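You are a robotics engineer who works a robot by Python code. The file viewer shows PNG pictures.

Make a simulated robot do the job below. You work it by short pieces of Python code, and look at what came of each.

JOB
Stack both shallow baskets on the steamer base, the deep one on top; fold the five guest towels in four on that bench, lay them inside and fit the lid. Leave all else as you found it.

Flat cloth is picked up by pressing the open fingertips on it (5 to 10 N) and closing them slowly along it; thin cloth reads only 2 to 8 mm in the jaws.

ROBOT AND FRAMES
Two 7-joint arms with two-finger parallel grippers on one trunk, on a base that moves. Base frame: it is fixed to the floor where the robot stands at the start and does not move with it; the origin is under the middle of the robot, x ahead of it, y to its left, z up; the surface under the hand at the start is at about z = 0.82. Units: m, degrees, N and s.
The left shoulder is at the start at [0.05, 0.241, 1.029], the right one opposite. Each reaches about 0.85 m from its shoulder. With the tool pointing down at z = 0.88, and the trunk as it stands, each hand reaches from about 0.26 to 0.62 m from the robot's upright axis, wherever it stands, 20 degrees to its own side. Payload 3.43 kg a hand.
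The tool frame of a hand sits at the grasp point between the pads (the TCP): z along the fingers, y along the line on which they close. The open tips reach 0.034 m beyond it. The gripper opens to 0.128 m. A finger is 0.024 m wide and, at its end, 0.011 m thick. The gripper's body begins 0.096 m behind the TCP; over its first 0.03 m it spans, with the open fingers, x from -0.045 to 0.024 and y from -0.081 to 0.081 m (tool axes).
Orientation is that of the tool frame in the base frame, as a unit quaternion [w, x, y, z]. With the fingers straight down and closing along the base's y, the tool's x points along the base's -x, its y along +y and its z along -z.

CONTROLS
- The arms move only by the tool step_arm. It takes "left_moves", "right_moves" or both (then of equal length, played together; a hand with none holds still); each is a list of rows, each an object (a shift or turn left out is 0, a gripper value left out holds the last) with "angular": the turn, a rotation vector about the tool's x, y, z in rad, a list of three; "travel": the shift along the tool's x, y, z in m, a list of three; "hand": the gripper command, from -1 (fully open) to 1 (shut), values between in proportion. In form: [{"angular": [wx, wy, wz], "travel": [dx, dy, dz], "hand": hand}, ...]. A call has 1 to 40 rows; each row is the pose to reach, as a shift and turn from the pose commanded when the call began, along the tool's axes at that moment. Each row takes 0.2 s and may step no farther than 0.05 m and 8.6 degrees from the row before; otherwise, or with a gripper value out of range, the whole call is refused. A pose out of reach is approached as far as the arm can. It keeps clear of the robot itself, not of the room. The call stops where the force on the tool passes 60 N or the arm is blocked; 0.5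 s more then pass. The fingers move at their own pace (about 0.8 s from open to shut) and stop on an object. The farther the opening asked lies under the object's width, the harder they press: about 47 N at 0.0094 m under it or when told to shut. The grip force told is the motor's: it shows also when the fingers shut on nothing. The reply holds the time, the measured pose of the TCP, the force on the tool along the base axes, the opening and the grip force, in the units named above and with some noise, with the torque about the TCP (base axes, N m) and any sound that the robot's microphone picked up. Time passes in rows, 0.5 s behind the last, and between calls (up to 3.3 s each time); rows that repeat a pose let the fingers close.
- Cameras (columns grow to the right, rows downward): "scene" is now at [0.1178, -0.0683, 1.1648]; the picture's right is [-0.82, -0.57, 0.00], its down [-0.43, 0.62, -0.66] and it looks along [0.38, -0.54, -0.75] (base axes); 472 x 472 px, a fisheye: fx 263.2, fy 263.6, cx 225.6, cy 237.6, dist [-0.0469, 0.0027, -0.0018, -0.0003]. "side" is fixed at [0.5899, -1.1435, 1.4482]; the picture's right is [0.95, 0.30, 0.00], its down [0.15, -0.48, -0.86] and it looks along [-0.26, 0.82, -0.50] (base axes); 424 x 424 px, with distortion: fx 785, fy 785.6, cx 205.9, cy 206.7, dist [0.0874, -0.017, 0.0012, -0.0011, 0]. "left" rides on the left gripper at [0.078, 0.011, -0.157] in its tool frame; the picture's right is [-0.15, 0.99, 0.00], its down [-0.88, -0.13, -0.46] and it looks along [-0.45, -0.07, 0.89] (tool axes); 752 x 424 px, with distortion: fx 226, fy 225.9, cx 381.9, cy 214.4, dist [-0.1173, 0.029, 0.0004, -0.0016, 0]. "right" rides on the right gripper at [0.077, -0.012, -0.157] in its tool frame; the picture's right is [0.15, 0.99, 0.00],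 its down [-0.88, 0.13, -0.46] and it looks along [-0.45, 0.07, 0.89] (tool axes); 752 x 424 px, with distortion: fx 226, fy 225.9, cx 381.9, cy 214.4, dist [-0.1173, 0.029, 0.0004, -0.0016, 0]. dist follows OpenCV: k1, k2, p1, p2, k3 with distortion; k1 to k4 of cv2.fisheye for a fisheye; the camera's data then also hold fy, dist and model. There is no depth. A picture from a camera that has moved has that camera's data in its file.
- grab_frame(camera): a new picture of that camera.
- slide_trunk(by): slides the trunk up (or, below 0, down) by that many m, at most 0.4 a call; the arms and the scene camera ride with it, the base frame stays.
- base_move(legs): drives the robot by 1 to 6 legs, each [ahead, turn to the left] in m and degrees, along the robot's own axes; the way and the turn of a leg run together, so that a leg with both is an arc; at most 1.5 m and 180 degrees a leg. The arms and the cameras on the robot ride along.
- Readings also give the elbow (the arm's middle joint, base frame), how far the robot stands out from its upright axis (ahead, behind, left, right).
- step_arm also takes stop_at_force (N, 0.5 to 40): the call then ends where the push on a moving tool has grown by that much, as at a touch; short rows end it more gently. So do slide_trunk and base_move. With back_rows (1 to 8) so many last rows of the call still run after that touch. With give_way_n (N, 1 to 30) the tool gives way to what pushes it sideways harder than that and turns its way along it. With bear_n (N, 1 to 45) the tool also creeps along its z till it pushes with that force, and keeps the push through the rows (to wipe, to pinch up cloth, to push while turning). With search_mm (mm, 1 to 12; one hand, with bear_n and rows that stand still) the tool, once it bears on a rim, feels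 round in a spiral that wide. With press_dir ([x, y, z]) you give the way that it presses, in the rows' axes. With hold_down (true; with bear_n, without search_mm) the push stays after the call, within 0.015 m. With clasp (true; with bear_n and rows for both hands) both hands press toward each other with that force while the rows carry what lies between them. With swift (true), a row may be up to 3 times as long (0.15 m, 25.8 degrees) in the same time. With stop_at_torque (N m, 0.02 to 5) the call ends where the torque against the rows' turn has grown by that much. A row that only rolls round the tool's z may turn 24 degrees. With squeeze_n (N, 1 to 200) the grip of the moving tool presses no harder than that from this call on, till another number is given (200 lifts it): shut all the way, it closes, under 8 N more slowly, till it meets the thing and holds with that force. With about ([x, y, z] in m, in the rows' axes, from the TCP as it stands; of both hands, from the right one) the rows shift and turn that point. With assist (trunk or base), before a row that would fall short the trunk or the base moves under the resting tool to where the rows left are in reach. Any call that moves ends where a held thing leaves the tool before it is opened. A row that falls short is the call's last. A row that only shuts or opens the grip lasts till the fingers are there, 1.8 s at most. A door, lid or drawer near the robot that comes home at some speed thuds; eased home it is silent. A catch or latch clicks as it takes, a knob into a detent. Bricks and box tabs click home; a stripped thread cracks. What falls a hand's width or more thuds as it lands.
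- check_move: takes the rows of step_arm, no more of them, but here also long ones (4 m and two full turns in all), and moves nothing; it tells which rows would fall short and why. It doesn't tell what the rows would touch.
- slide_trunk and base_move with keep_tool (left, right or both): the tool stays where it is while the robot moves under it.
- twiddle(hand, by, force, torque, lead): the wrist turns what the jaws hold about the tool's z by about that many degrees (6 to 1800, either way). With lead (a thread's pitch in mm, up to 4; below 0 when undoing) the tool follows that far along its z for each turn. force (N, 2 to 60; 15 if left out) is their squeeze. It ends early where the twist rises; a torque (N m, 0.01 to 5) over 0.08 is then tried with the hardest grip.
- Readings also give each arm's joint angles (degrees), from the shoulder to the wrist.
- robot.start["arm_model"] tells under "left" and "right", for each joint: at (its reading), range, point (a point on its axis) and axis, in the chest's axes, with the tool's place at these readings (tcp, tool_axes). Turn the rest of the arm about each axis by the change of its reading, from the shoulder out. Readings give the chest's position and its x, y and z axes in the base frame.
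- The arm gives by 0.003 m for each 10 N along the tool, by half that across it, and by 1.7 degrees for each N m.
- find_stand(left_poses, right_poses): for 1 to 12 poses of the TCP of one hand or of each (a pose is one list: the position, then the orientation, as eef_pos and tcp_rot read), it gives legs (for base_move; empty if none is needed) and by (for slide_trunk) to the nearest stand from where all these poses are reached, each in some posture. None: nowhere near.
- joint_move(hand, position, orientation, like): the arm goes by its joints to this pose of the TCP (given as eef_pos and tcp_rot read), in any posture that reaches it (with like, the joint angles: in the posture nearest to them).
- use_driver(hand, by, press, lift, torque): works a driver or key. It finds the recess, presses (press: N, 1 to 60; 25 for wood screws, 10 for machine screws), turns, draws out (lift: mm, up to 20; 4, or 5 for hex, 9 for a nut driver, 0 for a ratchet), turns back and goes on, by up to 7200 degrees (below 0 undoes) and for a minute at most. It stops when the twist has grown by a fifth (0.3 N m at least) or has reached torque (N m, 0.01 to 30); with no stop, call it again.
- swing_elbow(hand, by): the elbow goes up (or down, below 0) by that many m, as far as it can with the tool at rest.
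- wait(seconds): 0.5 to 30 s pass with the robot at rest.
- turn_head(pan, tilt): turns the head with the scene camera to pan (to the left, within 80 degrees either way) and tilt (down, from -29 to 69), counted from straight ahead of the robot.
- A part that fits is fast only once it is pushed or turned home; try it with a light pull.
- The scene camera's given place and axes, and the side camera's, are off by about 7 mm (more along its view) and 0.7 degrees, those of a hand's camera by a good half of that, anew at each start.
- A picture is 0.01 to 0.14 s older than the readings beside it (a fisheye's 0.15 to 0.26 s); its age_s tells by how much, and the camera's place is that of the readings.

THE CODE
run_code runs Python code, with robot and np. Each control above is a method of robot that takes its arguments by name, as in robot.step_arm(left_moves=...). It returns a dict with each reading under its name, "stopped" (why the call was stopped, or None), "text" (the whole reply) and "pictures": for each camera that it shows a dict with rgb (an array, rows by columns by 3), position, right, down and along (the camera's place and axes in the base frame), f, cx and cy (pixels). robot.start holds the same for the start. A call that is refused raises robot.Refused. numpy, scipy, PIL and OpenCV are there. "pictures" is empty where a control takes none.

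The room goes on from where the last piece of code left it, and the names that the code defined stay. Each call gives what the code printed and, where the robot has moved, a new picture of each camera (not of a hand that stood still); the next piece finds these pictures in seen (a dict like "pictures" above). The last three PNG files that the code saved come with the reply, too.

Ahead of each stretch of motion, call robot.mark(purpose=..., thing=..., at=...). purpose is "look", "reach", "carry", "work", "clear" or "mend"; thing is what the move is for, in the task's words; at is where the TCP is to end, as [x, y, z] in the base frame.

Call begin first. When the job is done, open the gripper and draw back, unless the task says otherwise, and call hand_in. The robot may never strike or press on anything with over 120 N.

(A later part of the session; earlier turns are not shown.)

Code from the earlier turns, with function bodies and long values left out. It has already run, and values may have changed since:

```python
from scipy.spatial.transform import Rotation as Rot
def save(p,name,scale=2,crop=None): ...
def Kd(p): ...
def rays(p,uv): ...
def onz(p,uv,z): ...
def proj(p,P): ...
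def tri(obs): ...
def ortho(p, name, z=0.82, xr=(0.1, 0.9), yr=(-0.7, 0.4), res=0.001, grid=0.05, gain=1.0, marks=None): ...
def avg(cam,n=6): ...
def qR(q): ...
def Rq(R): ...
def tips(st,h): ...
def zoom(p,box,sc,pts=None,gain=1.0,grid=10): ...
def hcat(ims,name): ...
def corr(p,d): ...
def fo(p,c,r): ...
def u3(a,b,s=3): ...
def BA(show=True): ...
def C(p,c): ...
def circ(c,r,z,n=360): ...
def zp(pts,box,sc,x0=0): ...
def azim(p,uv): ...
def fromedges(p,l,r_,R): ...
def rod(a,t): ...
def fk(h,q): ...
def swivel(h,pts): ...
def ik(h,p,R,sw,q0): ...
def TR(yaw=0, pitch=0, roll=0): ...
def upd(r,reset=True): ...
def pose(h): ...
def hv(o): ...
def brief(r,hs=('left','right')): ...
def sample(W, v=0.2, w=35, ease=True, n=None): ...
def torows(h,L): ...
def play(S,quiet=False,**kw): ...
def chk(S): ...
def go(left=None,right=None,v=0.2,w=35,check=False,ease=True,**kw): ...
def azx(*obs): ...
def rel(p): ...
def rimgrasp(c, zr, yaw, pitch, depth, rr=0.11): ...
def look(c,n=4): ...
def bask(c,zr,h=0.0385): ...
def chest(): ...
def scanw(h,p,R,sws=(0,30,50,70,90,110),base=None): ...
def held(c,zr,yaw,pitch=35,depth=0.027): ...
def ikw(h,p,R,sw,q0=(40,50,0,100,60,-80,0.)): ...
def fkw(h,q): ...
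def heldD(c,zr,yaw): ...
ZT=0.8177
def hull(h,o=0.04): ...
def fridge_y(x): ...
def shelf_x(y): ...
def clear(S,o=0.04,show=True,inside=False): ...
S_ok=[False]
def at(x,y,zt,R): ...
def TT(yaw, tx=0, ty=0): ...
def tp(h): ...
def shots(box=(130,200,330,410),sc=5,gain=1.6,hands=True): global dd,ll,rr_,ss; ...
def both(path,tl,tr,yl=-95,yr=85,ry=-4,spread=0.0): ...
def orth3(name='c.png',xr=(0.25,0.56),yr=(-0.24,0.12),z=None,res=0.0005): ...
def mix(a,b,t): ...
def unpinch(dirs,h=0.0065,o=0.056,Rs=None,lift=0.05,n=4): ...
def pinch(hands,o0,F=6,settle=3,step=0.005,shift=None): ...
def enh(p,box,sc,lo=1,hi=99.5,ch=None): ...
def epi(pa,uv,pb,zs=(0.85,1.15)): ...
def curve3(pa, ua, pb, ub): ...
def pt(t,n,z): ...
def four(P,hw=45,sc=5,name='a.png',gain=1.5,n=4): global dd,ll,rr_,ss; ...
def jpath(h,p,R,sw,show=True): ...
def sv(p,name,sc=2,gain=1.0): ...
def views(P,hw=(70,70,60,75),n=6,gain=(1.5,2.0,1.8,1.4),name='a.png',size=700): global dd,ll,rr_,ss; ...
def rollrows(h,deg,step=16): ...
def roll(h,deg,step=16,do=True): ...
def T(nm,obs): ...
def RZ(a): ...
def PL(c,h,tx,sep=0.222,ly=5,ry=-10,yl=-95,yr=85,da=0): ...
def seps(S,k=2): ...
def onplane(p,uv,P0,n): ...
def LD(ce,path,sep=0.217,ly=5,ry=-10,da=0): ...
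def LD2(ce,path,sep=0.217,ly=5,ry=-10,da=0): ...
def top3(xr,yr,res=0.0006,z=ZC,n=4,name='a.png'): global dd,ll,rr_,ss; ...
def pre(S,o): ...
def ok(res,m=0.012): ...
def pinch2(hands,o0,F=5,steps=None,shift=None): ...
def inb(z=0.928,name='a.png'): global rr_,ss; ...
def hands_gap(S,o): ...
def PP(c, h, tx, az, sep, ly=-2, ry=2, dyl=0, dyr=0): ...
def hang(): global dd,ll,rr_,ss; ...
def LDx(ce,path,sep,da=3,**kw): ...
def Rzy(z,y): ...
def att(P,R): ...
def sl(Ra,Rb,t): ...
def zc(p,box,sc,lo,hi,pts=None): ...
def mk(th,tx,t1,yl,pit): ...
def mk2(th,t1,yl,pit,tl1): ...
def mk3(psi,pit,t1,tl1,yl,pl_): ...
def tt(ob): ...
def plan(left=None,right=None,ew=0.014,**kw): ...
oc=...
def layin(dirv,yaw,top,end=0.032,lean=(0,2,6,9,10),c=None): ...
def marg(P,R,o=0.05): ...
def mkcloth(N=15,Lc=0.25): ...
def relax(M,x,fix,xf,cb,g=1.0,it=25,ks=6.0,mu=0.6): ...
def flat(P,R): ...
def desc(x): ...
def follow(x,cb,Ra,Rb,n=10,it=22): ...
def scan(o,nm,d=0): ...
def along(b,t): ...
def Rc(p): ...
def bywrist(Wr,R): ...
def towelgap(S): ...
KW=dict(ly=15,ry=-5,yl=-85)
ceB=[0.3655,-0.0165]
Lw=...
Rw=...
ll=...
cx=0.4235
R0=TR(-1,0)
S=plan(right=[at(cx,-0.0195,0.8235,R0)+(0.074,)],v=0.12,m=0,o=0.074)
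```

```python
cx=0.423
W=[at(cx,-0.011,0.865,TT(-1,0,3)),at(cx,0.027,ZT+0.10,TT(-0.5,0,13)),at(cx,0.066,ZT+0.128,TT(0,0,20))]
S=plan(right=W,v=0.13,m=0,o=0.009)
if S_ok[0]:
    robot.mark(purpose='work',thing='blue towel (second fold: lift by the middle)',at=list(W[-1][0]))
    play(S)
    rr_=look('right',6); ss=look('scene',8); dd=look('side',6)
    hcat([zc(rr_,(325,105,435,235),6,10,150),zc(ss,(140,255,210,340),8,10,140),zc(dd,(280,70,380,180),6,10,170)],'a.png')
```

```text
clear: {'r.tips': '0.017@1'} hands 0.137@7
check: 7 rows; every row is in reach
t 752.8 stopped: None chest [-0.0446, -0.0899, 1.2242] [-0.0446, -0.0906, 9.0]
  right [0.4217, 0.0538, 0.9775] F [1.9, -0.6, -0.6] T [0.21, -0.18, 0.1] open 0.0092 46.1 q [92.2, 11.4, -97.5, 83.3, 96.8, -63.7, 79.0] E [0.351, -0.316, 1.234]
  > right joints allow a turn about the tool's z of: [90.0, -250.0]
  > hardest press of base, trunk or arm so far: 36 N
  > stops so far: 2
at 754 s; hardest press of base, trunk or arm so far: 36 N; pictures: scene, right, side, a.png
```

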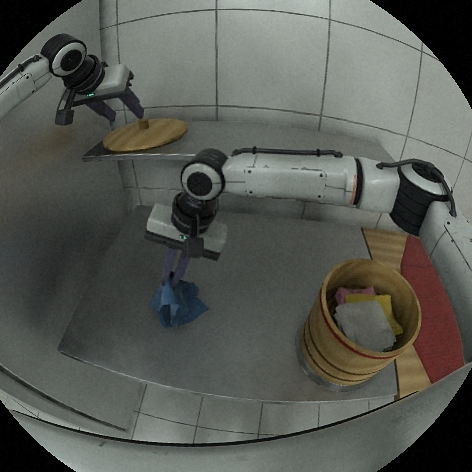

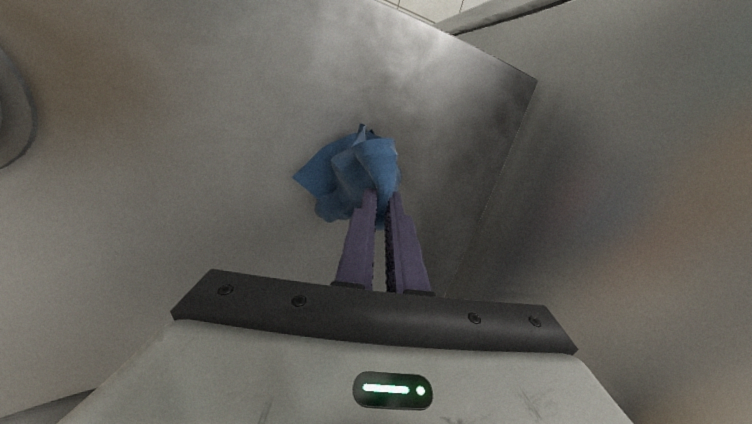

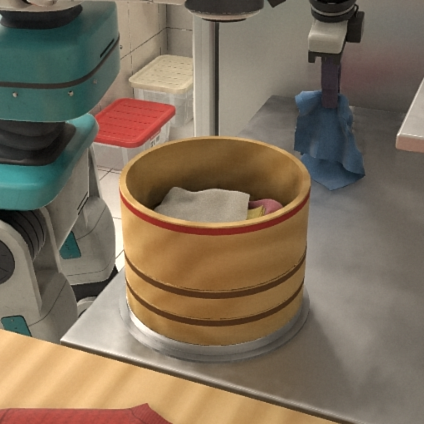

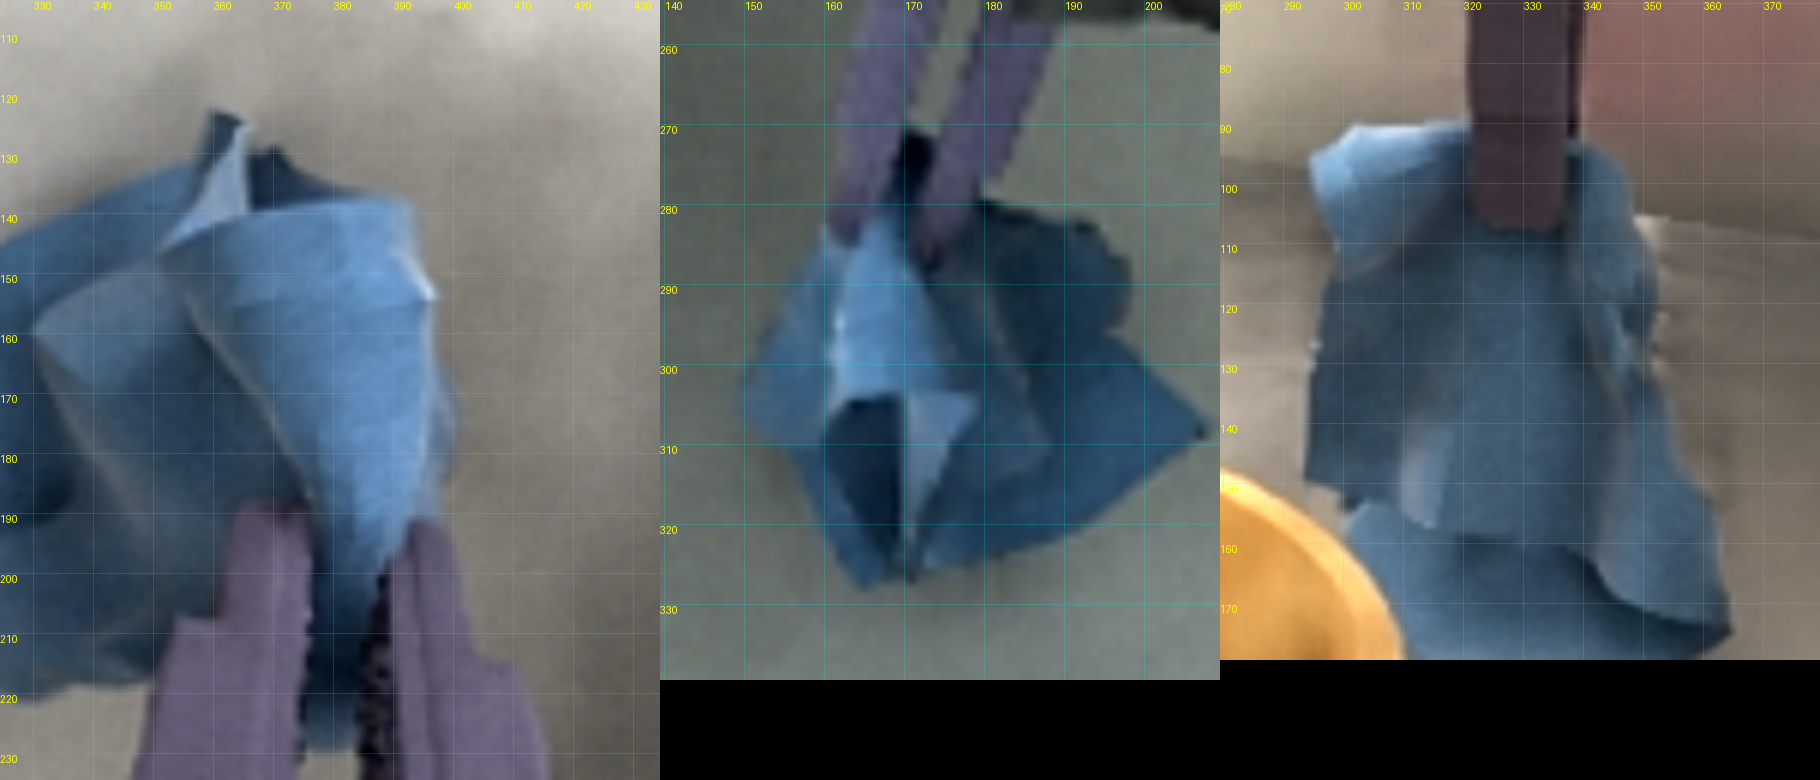

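```python
rr_=look('right',12); ss=look('scene',16); dd=look('side',12); ll=look('left',8)
hcat([zc(rr_,(285,112,410,240),8,10,140),zc(dd,(285,80,375,200),10,10,150)],'a.png')
hcat([zc(ss,(140,265,215,335),14,15,120)],'b.png')
print(proj(ll,np.array([0.423,0.06,0.88])))
```

```text
[[-12891.08240214 -29283.88582142]]
at 754 s; hardest press of base, trunk or arm so far: 36 N; pictures: a.png, b.png
```

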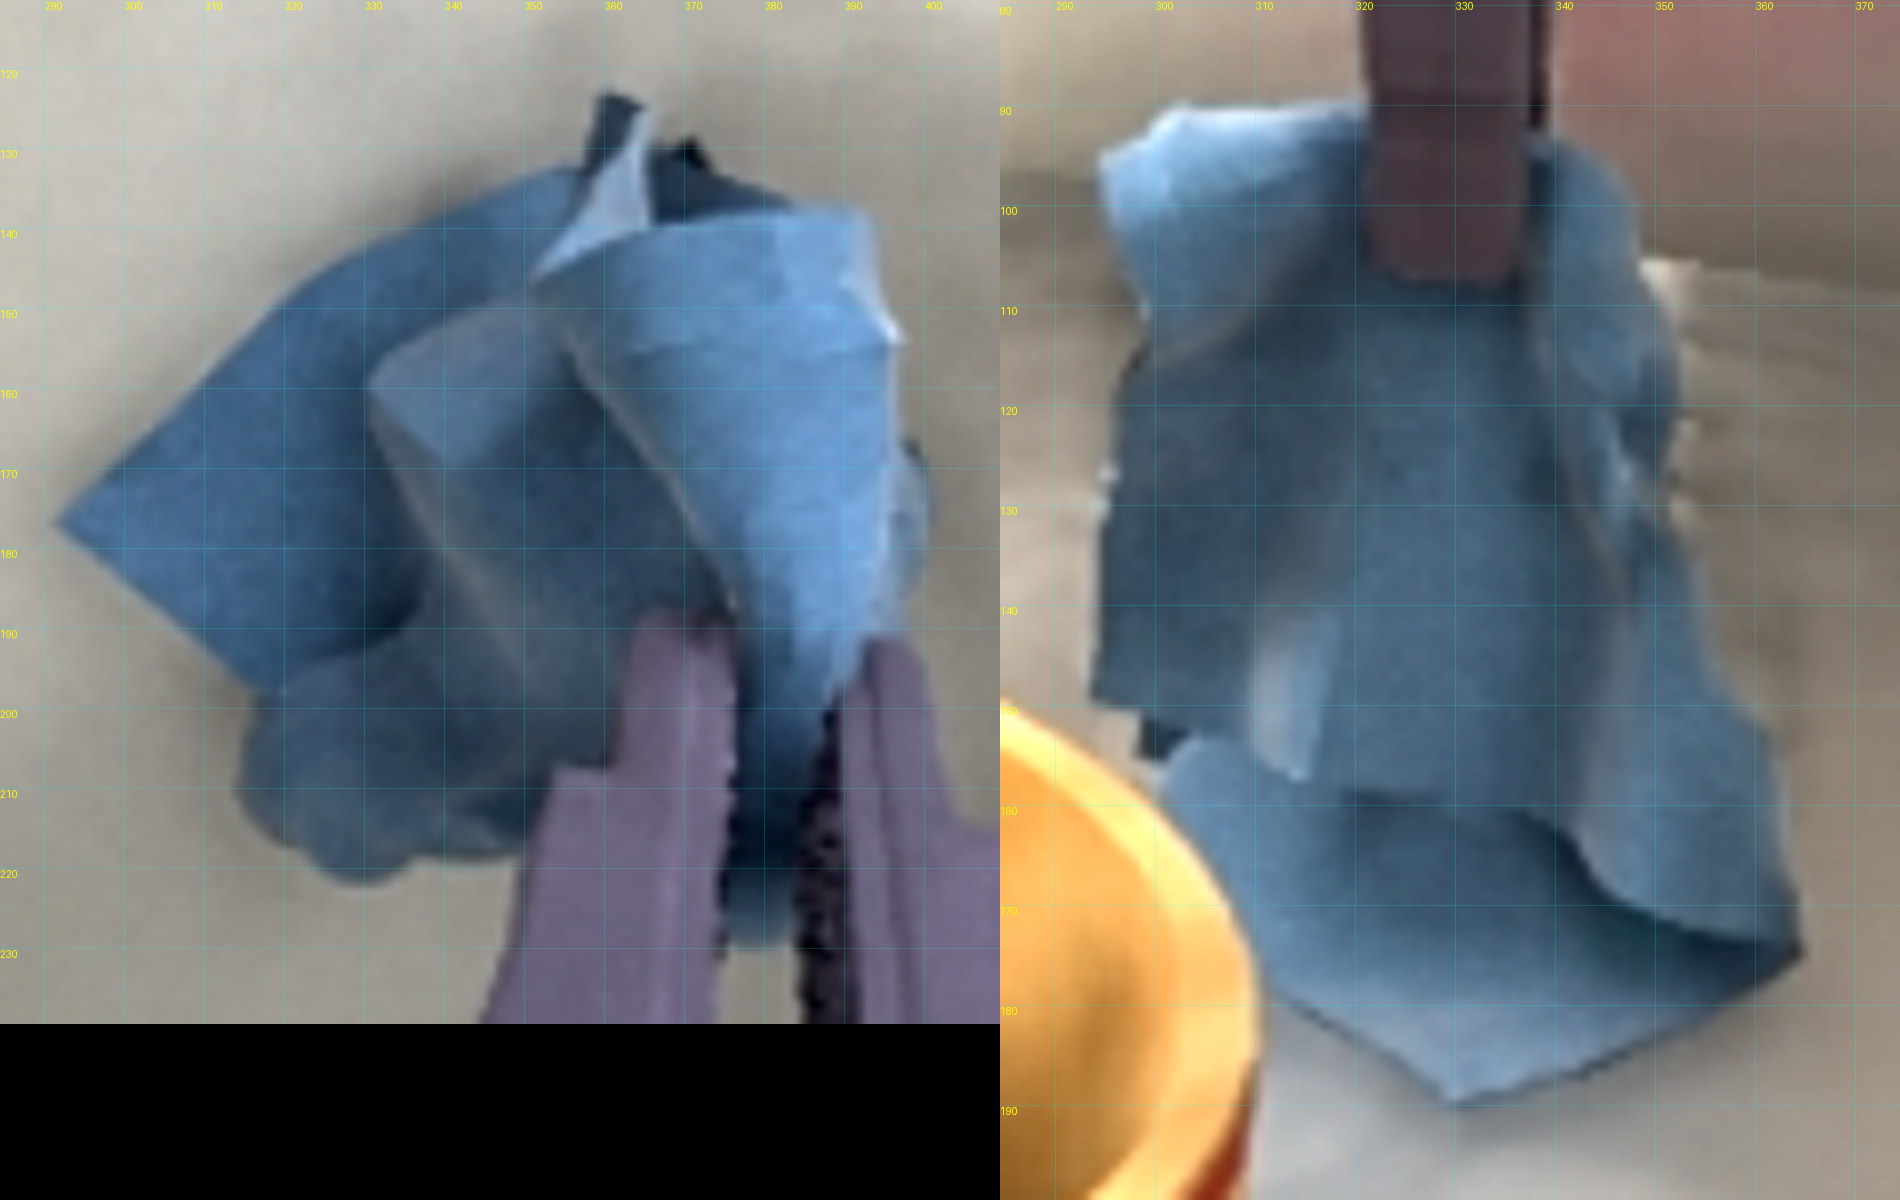

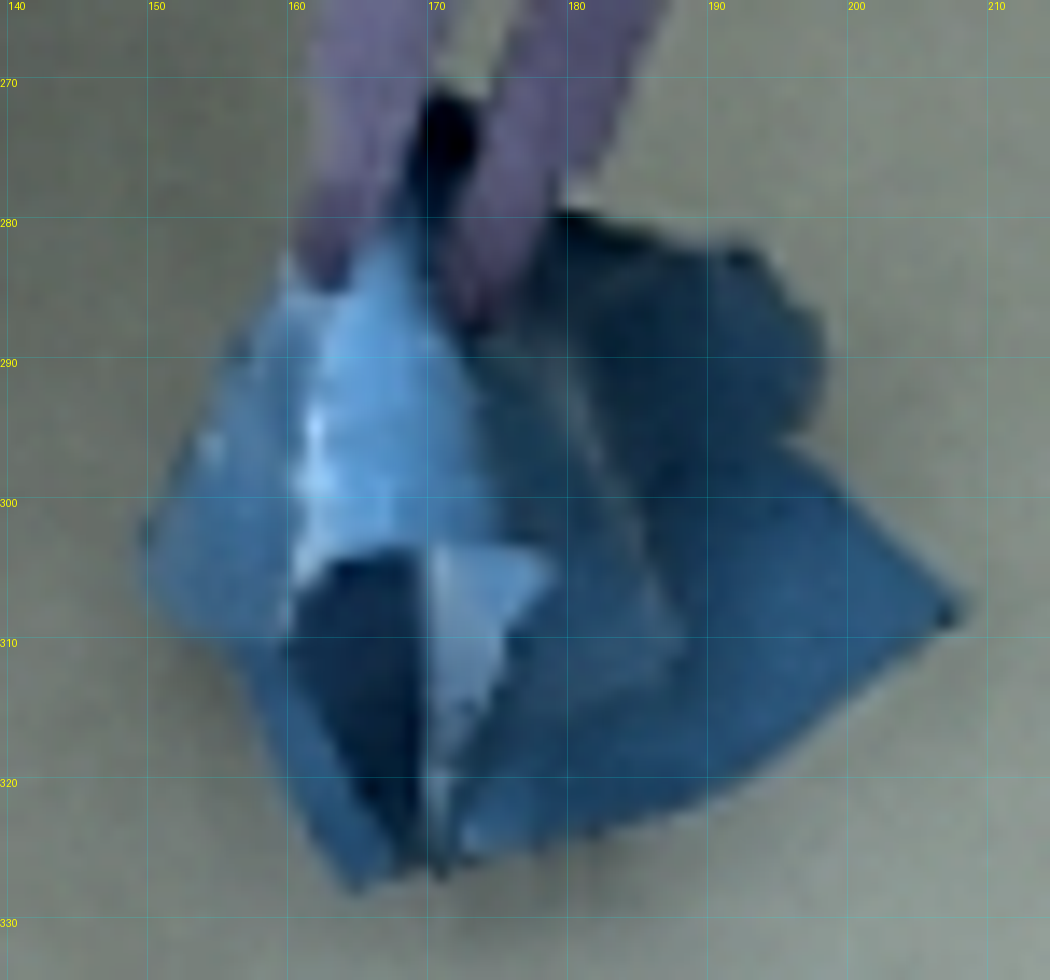

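```python
Lw=[bywrist((0.425,0.11,1.405),TR(-6,38))+(0.04,),bywrist((0.335,0.04,1.30),TR(-16,46))+(0.03,),att((0.452,-0.068,1.09),TR(-24,60))+(0.03,)]
Rw=[att((0.455,-0.005,1.05),RZ(-9)@TT(0,0,19)),att((0.52,-0.11,1.15),RZ(-20)@TT(0,3,17)),att((0.54,-0.145,1.175),RZ(-27)@TT(0,6,15))]
print([(w[0]+0.034*w[1][:,2]).round(3) for w in Lw])
S=plan(left=Lw,right=Rw,v=0.16,w=35,o=0.04)
if S_ok[0]:
    robot.mark(purpose='mend',thing='blue towel (lift it to take a corner again)',at=list(Rw[-1][0]))
    play(S)
    views(np.array([0.51,-0.13,1.07]),hw=(90,100,70,100))
```

```text
[array([0.59 , 0.093, 1.192]), array([ 0.522, -0.014,  1.112]), array([ 0.452, -0.068,  1.09 ])]
clear: {'l.shelf': '0.041@7', 'l.elbowworst': '0.026@13', 'r.shelf': '0.049@13'} hands 0.009@6
check: 13 rows; every row is in reach
NOT OK
at 754 s; hardest press of base, trunk or arm so far: 36 N; pictures: scene, side
```

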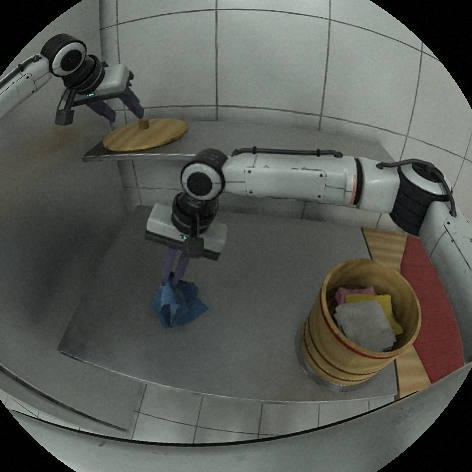

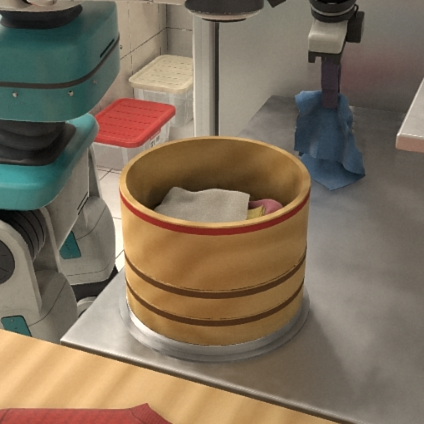

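```python
Lw=[bywrist((0.436,0.165,1.412),TR(-1,47))+(0.04,),bywrist((0.425,0.11,1.405),TR(-6,38))+(0.04,),bywrist((0.335,0.04,1.30),TR(-16,46))+(0.03,),att((0.452,-0.068,1.09),TR(-24,60))+(0.03,)]
Rw=[att((0.455,-0.02,1.04),RZ(-8)@TT(0,0,19)),att((0.505,-0.11,1.12),RZ(-16)@TT(0,2,18)),att((0.532,-0.14,1.165),RZ(-23)@TT(0,5,16)),att((0.54,-0.145,1.175),RZ(-27)@TT(0,6,15))]
S=plan(left=Lw,right=Rw,v=0.18,w=35,o=0.04)
if S_ok[0]:
    robot.mark(purpose='mend',thing='blue towel (lift it to take a corner again)',at=list(Rw[-1][0]))
    play(S)
    views(np.array([0.51,-0.13,1.07]),hw=(90,100,70,100))
```

```text
clear: {'l.shelf': '0.042@9', 'l.elbowworst': '0.024@1', 'r.shelf': '0.049@15'} hands 0.065@9
check: 15 rows; every row is in reach
t 757.9 stopped: None chest [-0.0445, -0.0898, 1.2239] [-0.0446, -0.0906, 9.0]
  left [0.4253, -0.0556, 1.1081] F [0.2, 2.1, -0.6] T [-0.15, 0.04, -0.4] open 0.0299 0.1 q [97.4, 28.4, -96.6, 129.1, 32.9, -67.3, 84.8] E [0.226, 0.327, 1.258]
  right [0.5305, -0.1504, 1.207] F [0.2, -1.5, -1.2] T [0.64, -0.22, 0.23] open 0.009 44.7 q [116.2, 30.6, -92.2, 76.6, 105.2, -90.3, 83.0] E [0.308, -0.423, 1.345]
  > left joints allow a turn about the tool's z of: [340.0, -170.0]
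  > right joints allow a turn about the tool's z of: [90.0, -250.0]
  > hardest press of base, trunk or arm so far: 36 N
  > stops so far: 2
at 759 s; hardest press of base, trunk or arm so far: 36 N; pictures: scene, right, left, side, a.png
```

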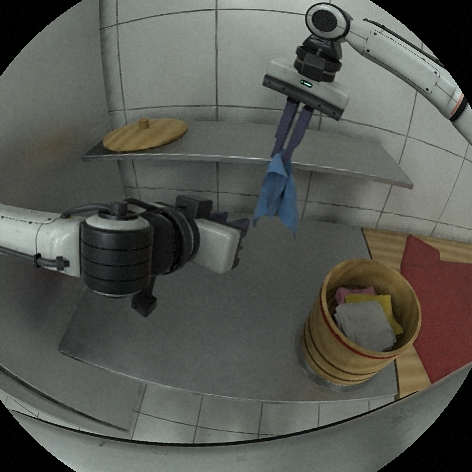

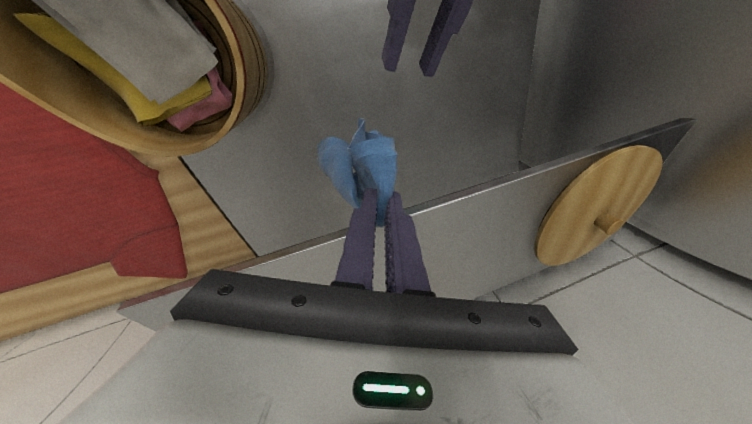

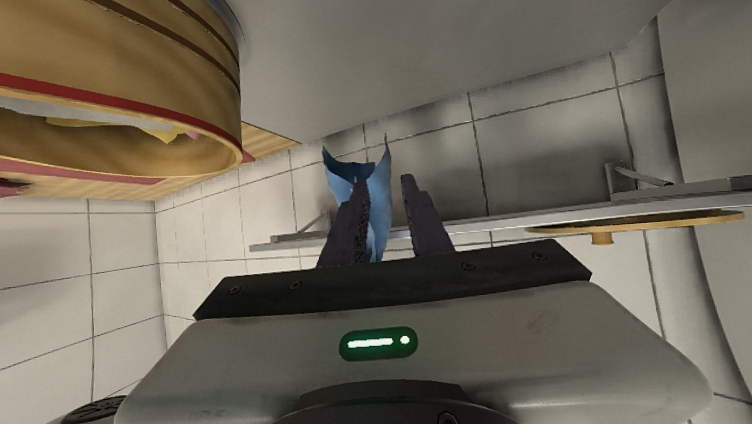

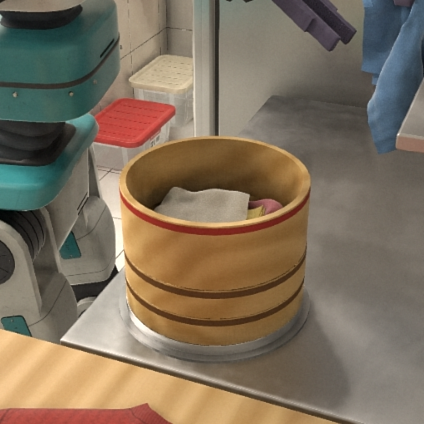

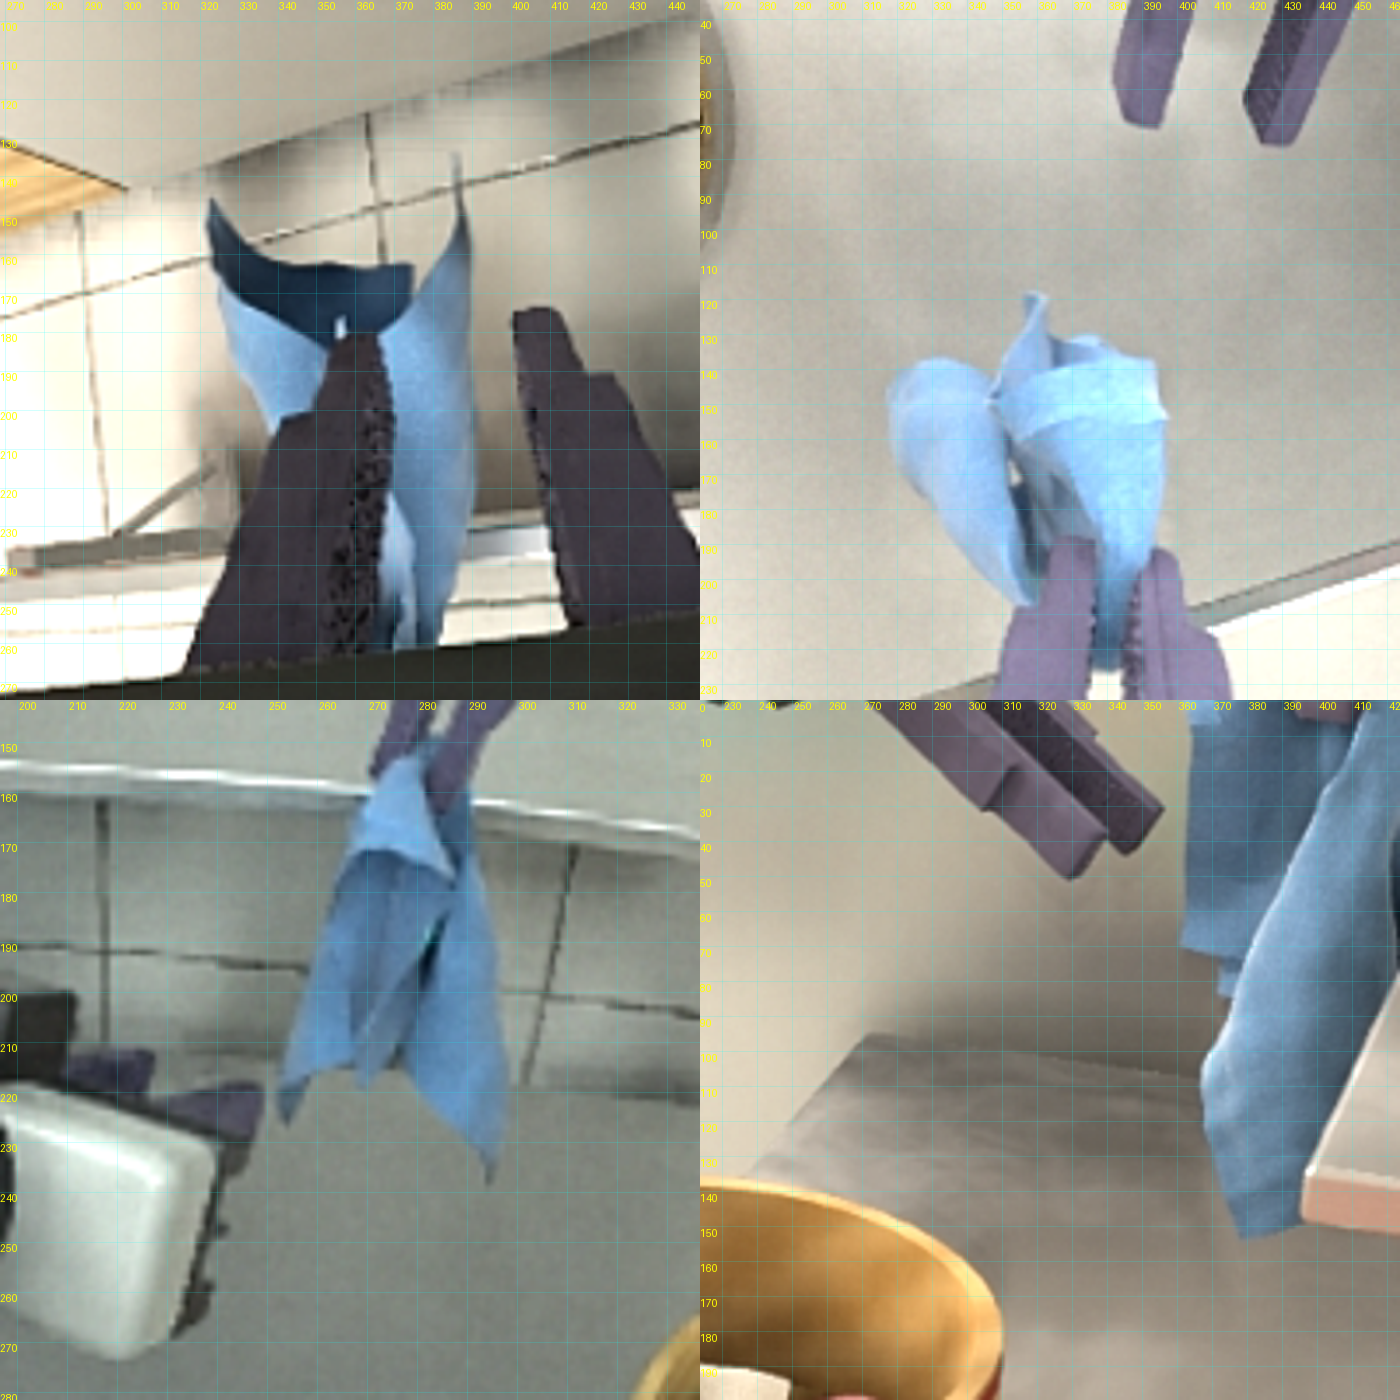

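```python
ll=look('left',10); ss=look('scene',16); rr_=look('right',10); dd=look('side',10)
hcat([zc(ss,(245,145,305,245),12,20,130),zc(rr_,(315,110,405,200),12,40,170)],'a.png')
hcat([zc(dd,(350,0,424,110),11,10,150),zc(ll,(315,125,400,265),8.5,5,150)],'b.png')
```

```text
at 759 s; hardest press of base, trunk or arm so far: 36 N; pictures: a.png, b.png
```

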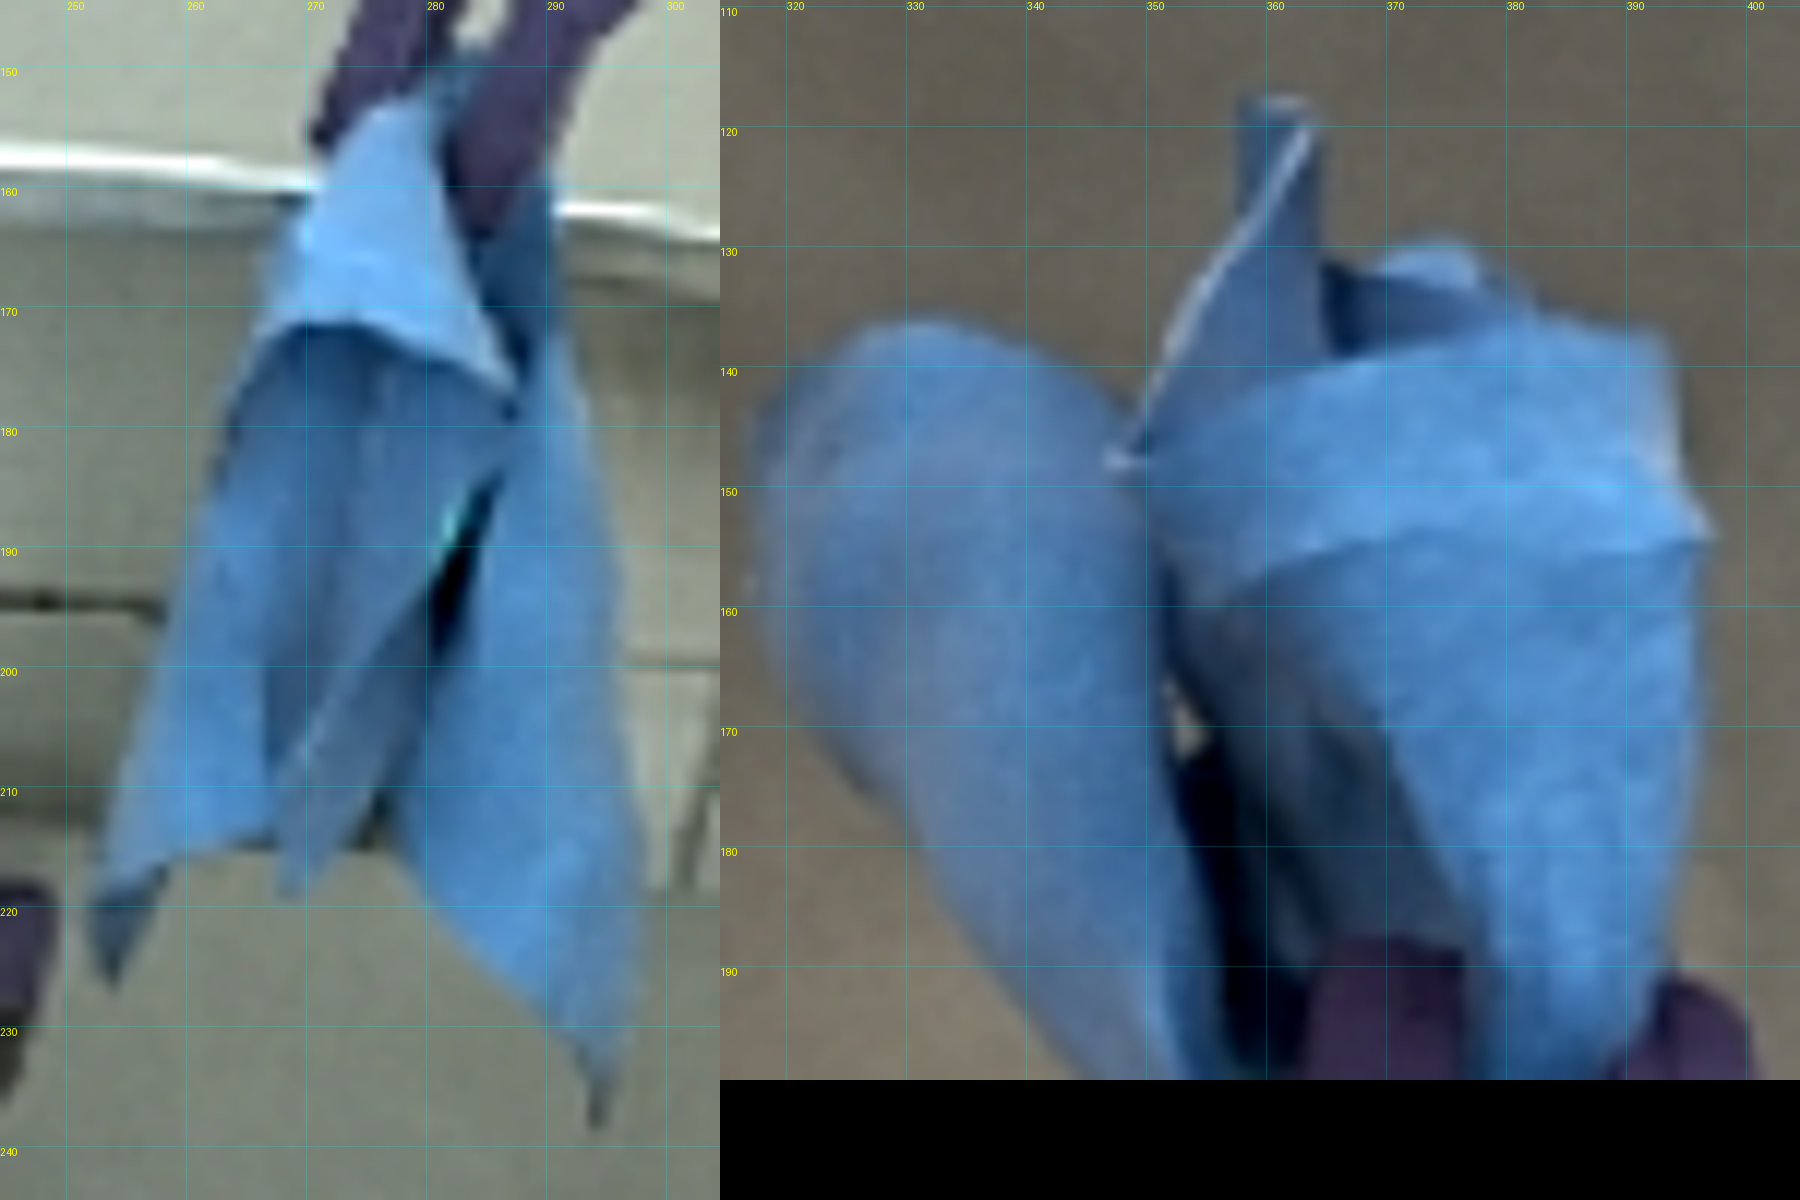

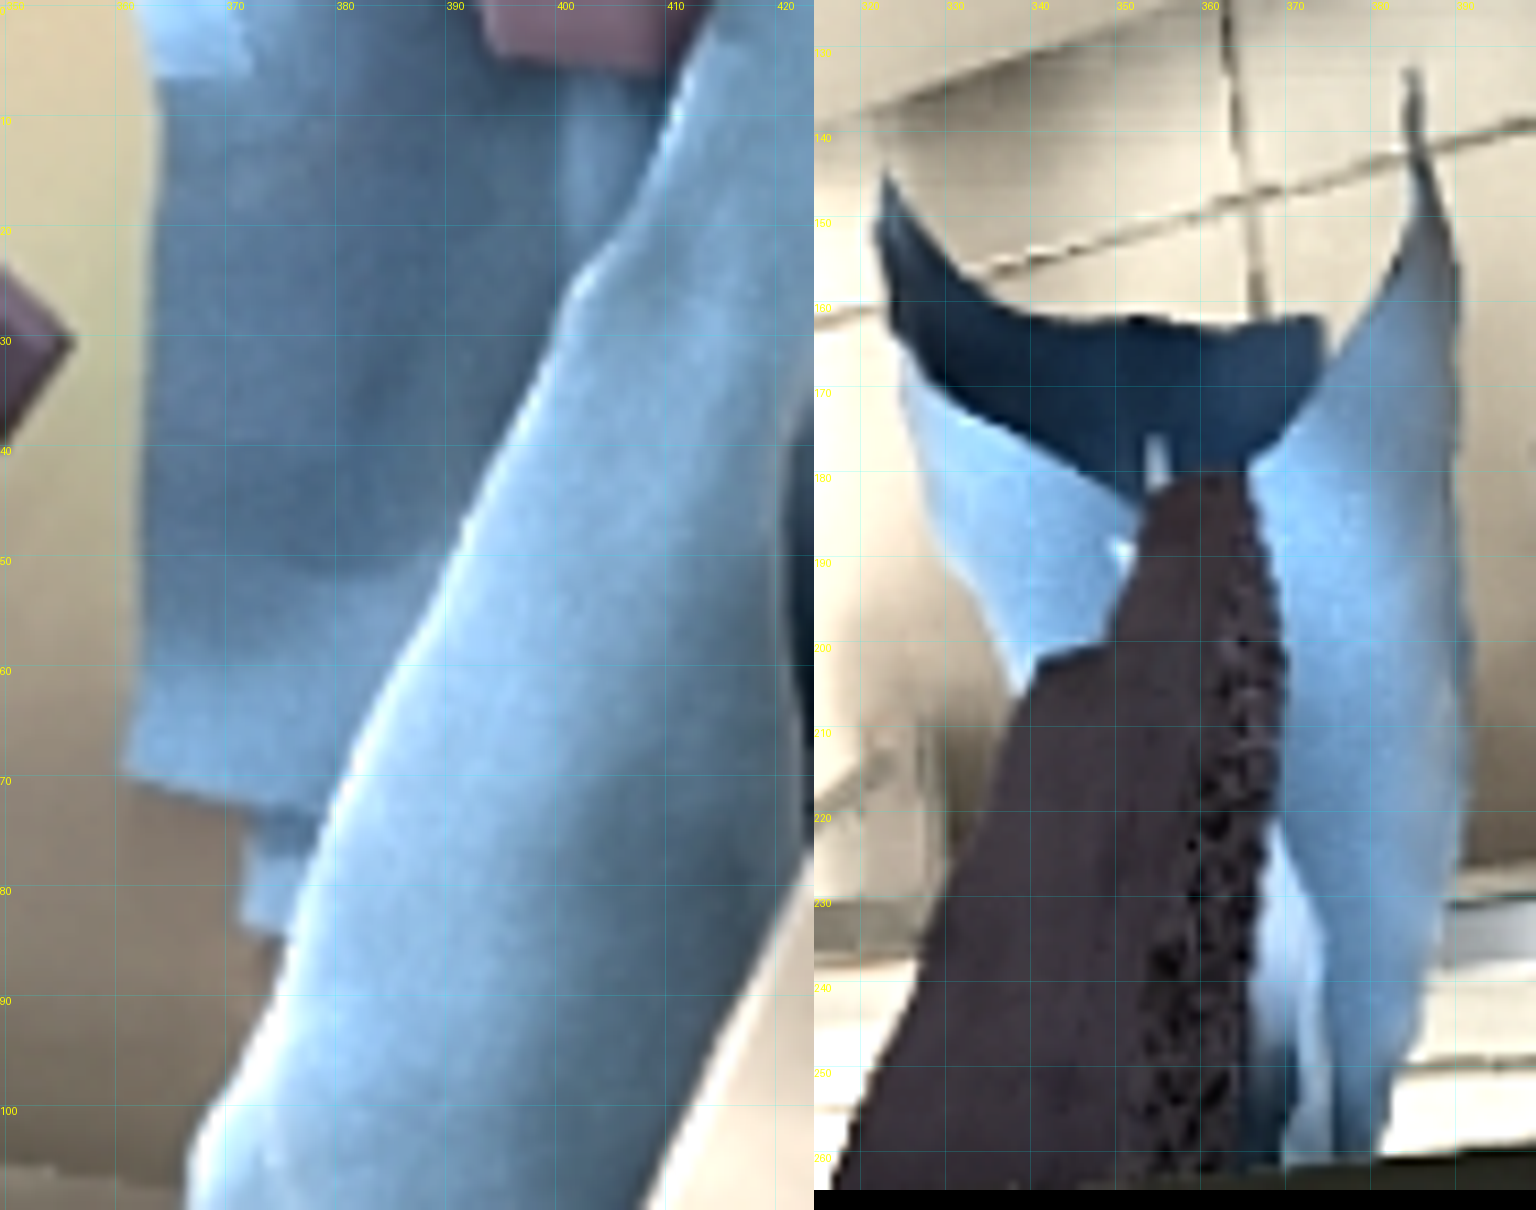

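```python
cA=T('A',[(rr_,(364,119)),(dd,(360.5,69.5))]); cB=T('B',[(rr_,(358,118)),(dd,(371.5,84))])
T('A alt',[(rr_,(358,118)),(dd,(360.5,69.5))]); T('B alt',[(rr_,(364,119)),(dd,(371.5,84))])
T('B ll',[(ll,(355,176)),(dd,(371.5,84))])
top_rr=[(364,119),(359,127),(354,135),(350,143),(347,147.5)]
top_dd=[(360.5,69.5),(362,55),(363,35),(364,15),(363.5,6)]
print(curve3(rr_,top_rr,dd,top_dd))
low_dd=[(360.5,69.5),(366,71),(372,72.5),(378,73.5)]
low_rr=[(364,119),(364.5,125),(364.5,131),(365,139),(365,150)]
print(curve3(dd,low_dd,rr_,low_rr))
T('C1',[(ll,(323,145)),(ss,(294.3,238))]); T('C2',[(ll,(385,133)),(ss,(254,227))])
print(tp('left'),tp('right'))
```

```text
A [ 0.4892 -0.1253  1.0731] [0.0014 0.0014] | ll [353.7 185.8] rr [363.4 117.9] ss [265.6 217.5] dd [361.6  69.2]
B [ 0.4985 -0.1285  1.053 ] [0.0063 0.0063] | ll [354.1 171. ] rr [360.7 122.6] ss [266.  222.8] dd [366.8  84.9]
A alt [ 0.4877 -0.131   1.0745] [0.0008 0.0008] | ll [349.1 187.7] rr [358.4 118.6] ss [268.8 217.6] dd [359.9  69.6]
B alt [ 0.5003 -0.1221  1.0512] [0.0039 0.0039] | ll [359.  168.6] rr [365.7 121.8] ss [262.6 222.8] dd [368.6  84.6]
B ll [ 0.5052 -0.1327  1.0571] [0.0005 0.0005] | ll [354.8 175.7] rr [359.9 129.6] ss [268.1 219.1] dd [371.8  83.7]
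[[ 0.4879 -0.1259  1.0838  0.    ]
 [ 0.4885 -0.1354  1.1041  0.    ]
 [ 0.4885 -0.1438  1.1235  0.    ]
 [ 0.4884 -0.1502  1.1418  0.    ]
 [ 0.4884 -0.1541  1.1499  0.    ]]
[[ 0.4892 -0.1253  1.0731  0.0014]
 [ 0.4953 -0.1259  1.0714  0.    ]
 [ 0.5036 -0.1285  1.0711  0.    ]
 [ 0.5117 -0.1309  1.0714  0.    ]]
C1 [ 0.5289 -0.2004  0.9903] [0.0007 0.0007] | ll [322.6 144.7] rr [317.8 149.2] ss [294.2 237.7] dd [378.3 152.6]
C2 [ 0.5619 -0.1102  0.9889] [0.001 0.001] | ll [384.4 132.6] rr [378.  146.7] ss [253.8 226.7] dd [410.3 128.4]
[ 0.45224324 -0.06762789  1.09120646] [ 0.53776294 -0.14430613  1.17434859]
at 759 s; hardest press of base, trunk or arm so far: 36 N; pictures: none, as the robot has not moved
```

```python
print(curve3(ll,[(355,176),(369,222),(374,235),(375,250),(375,260)],ss,[(268,219),(267,212),(266.5,195),(266,180),(266,171)]))
print(curve3(ll,[(369,222),(374,235),(375,250)],rr_,[(360,130),(365,131),(372,132),(380,135),(392,137)]))
cA=np.array([0.4885,-0.128,1.0735])
for q in [(0.4885,-0.128,1.0735),(0.4885,-0.1354,1.104),(0.4885,-0.1438,1.1235),(0.5,-0.12,1.12),(0.5,-0.115,1.14),(0.505,-0.126,1.09)]:
    print(q,'ss',proj(ss,q).round(1),'rr',proj(rr_,q).round(1),'ll',proj(ll,q).round(1))
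print(T('pleat +y end',[(ss,(266.5,171)),(rr_,(392.5,137.5))]))
```

```text
[[ 0.5052 -0.1324  1.0576  0.    ]
 [ 0.5118 -0.1238  1.1171  0.    ]
 [ 0.5172 -0.1221  1.1341  0.    ]
 [ 0.5119 -0.1201  1.1525  0.    ]
 [ 0.5049 -0.1183  1.1634  0.0006]]
[[ 0.5009 -0.1173  1.1174  0.    ]
 [ 0.4997 -0.1118  1.1334  0.    ]
 [ 0.4952 -0.1121  1.15    0.0017]]
(0.4885, -0.128, 1.0735) ss [[267.1 217.6]] rr [[361.  118.2]] ll [[351.5 186.5]]
(0.4885, -0.1354, 1.104) ss [[272.8 204.6]] rr [[359.  126.9]] ll [[349.3 212.9]]
(0.4885, -0.1438, 1.1235) ss [[278.7 195.8]] rr [[354. 135.]] ll [[345.5 230. ]]
(0.5, -0.12, 1.12) ss [[264.8 193.2]] rr [[379.5 136.1]] ll [[366.9 224.4]]
(0.5, -0.115, 1.14) ss [[263.  183.6]] rr [[389.4 140.2]] ll [[372.5 240.8]]
(0.505, -0.126, 1.09) ss [[266.4 205.3]] rr [[369.9 134.7]] ll [[362.1 200.6]]
pleat +y end [ 0.4862 -0.1176  1.1727] [0. 0.] | ll [367.8 271. ] rr [392.5 137.5] ss [266.5 171. ] dd [367.8  -7.5]
[ 0.48620073 -0.11757666  1.1726685 ]
at 759 s; hardest press of base, trunk or arm so far: 36 N; pictures: none, as the robot has not moved
```

```python
Rg=TR(-19,80)@Rot.from_euler('z',14,degrees=True).as_matrix()
if Rg[2,1]<0: Rg=TR(-19,80)@Rot.from_euler('z',-14,degrees=True).as_matrix()
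X,Y,Z=Rg.T; print(X.round(2),Y.round(2),Z.round(2))
hdir=np.array([0,-0.31,0.95]); tg=cA+0.021*Z-0.0105*X-0.005*Y; te=tg+0.036*hdir-0.002*Y
Lw=[att(te-0.043*Z,Rg)+(0.026,),att(te,Rg)+(0.026,)]
print([(w[0]+0.034*w[1][:,2]).round(3) for w in Lw],tg.round(3))
S=plan(left=Lw,v=[0.12,0.07],w=32,o=0.026)
if S_ok[0]:
    robot.mark(purpose='mend',thing='blue towel (take a corner again)',at=list(att(tg,Rg)[0]))
    play(S)
    ll=look('left',6); dd=look('side',6); rr_=look('right',6)
    hcat([zc(ll,(345,110,430,265),6,5,150),zc(rr_,(320,90,410,190),8,30,170),zc(dd,(345,0,415,110),8,10,150)],'a.png')
```

```text
[-0.08  0.28 -0.96] [0.36 0.9  0.24] [ 0.93 -0.32 -0.17]
[array([ 0.466, -0.141,  1.12 ]), array([ 0.506, -0.155,  1.112])] [ 0.507 -0.142  1.079]
clear: {'l.elbowworst': '0.042@1'} hands 0.043@7
check: 8 rows; every row is in reach
t 760.6 stopped: None chest [-0.0447, -0.0898, 1.2277] [-0.0446, -0.0906, 9.0]
  left [0.4747, -0.1435, 1.1198] F [-1.2, 0.6, -1.7] T [-0.03, -0.19, -0.08] open 0.026 0.0 q [93.1, 7.2, -105.4, 113.2, 3.7, -76.4, 89.5] E [0.272, 0.222, 1.239]
  > left joints allow a turn about the tool's z of: [100.0, -160.0]
  > hardest press of base, trunk or arm so far: 36 N
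  > stops so far: 2
at 761 s; hardest press of base, trunk or arm so far: 36 N; pictures: scene, left, side, a.png
```

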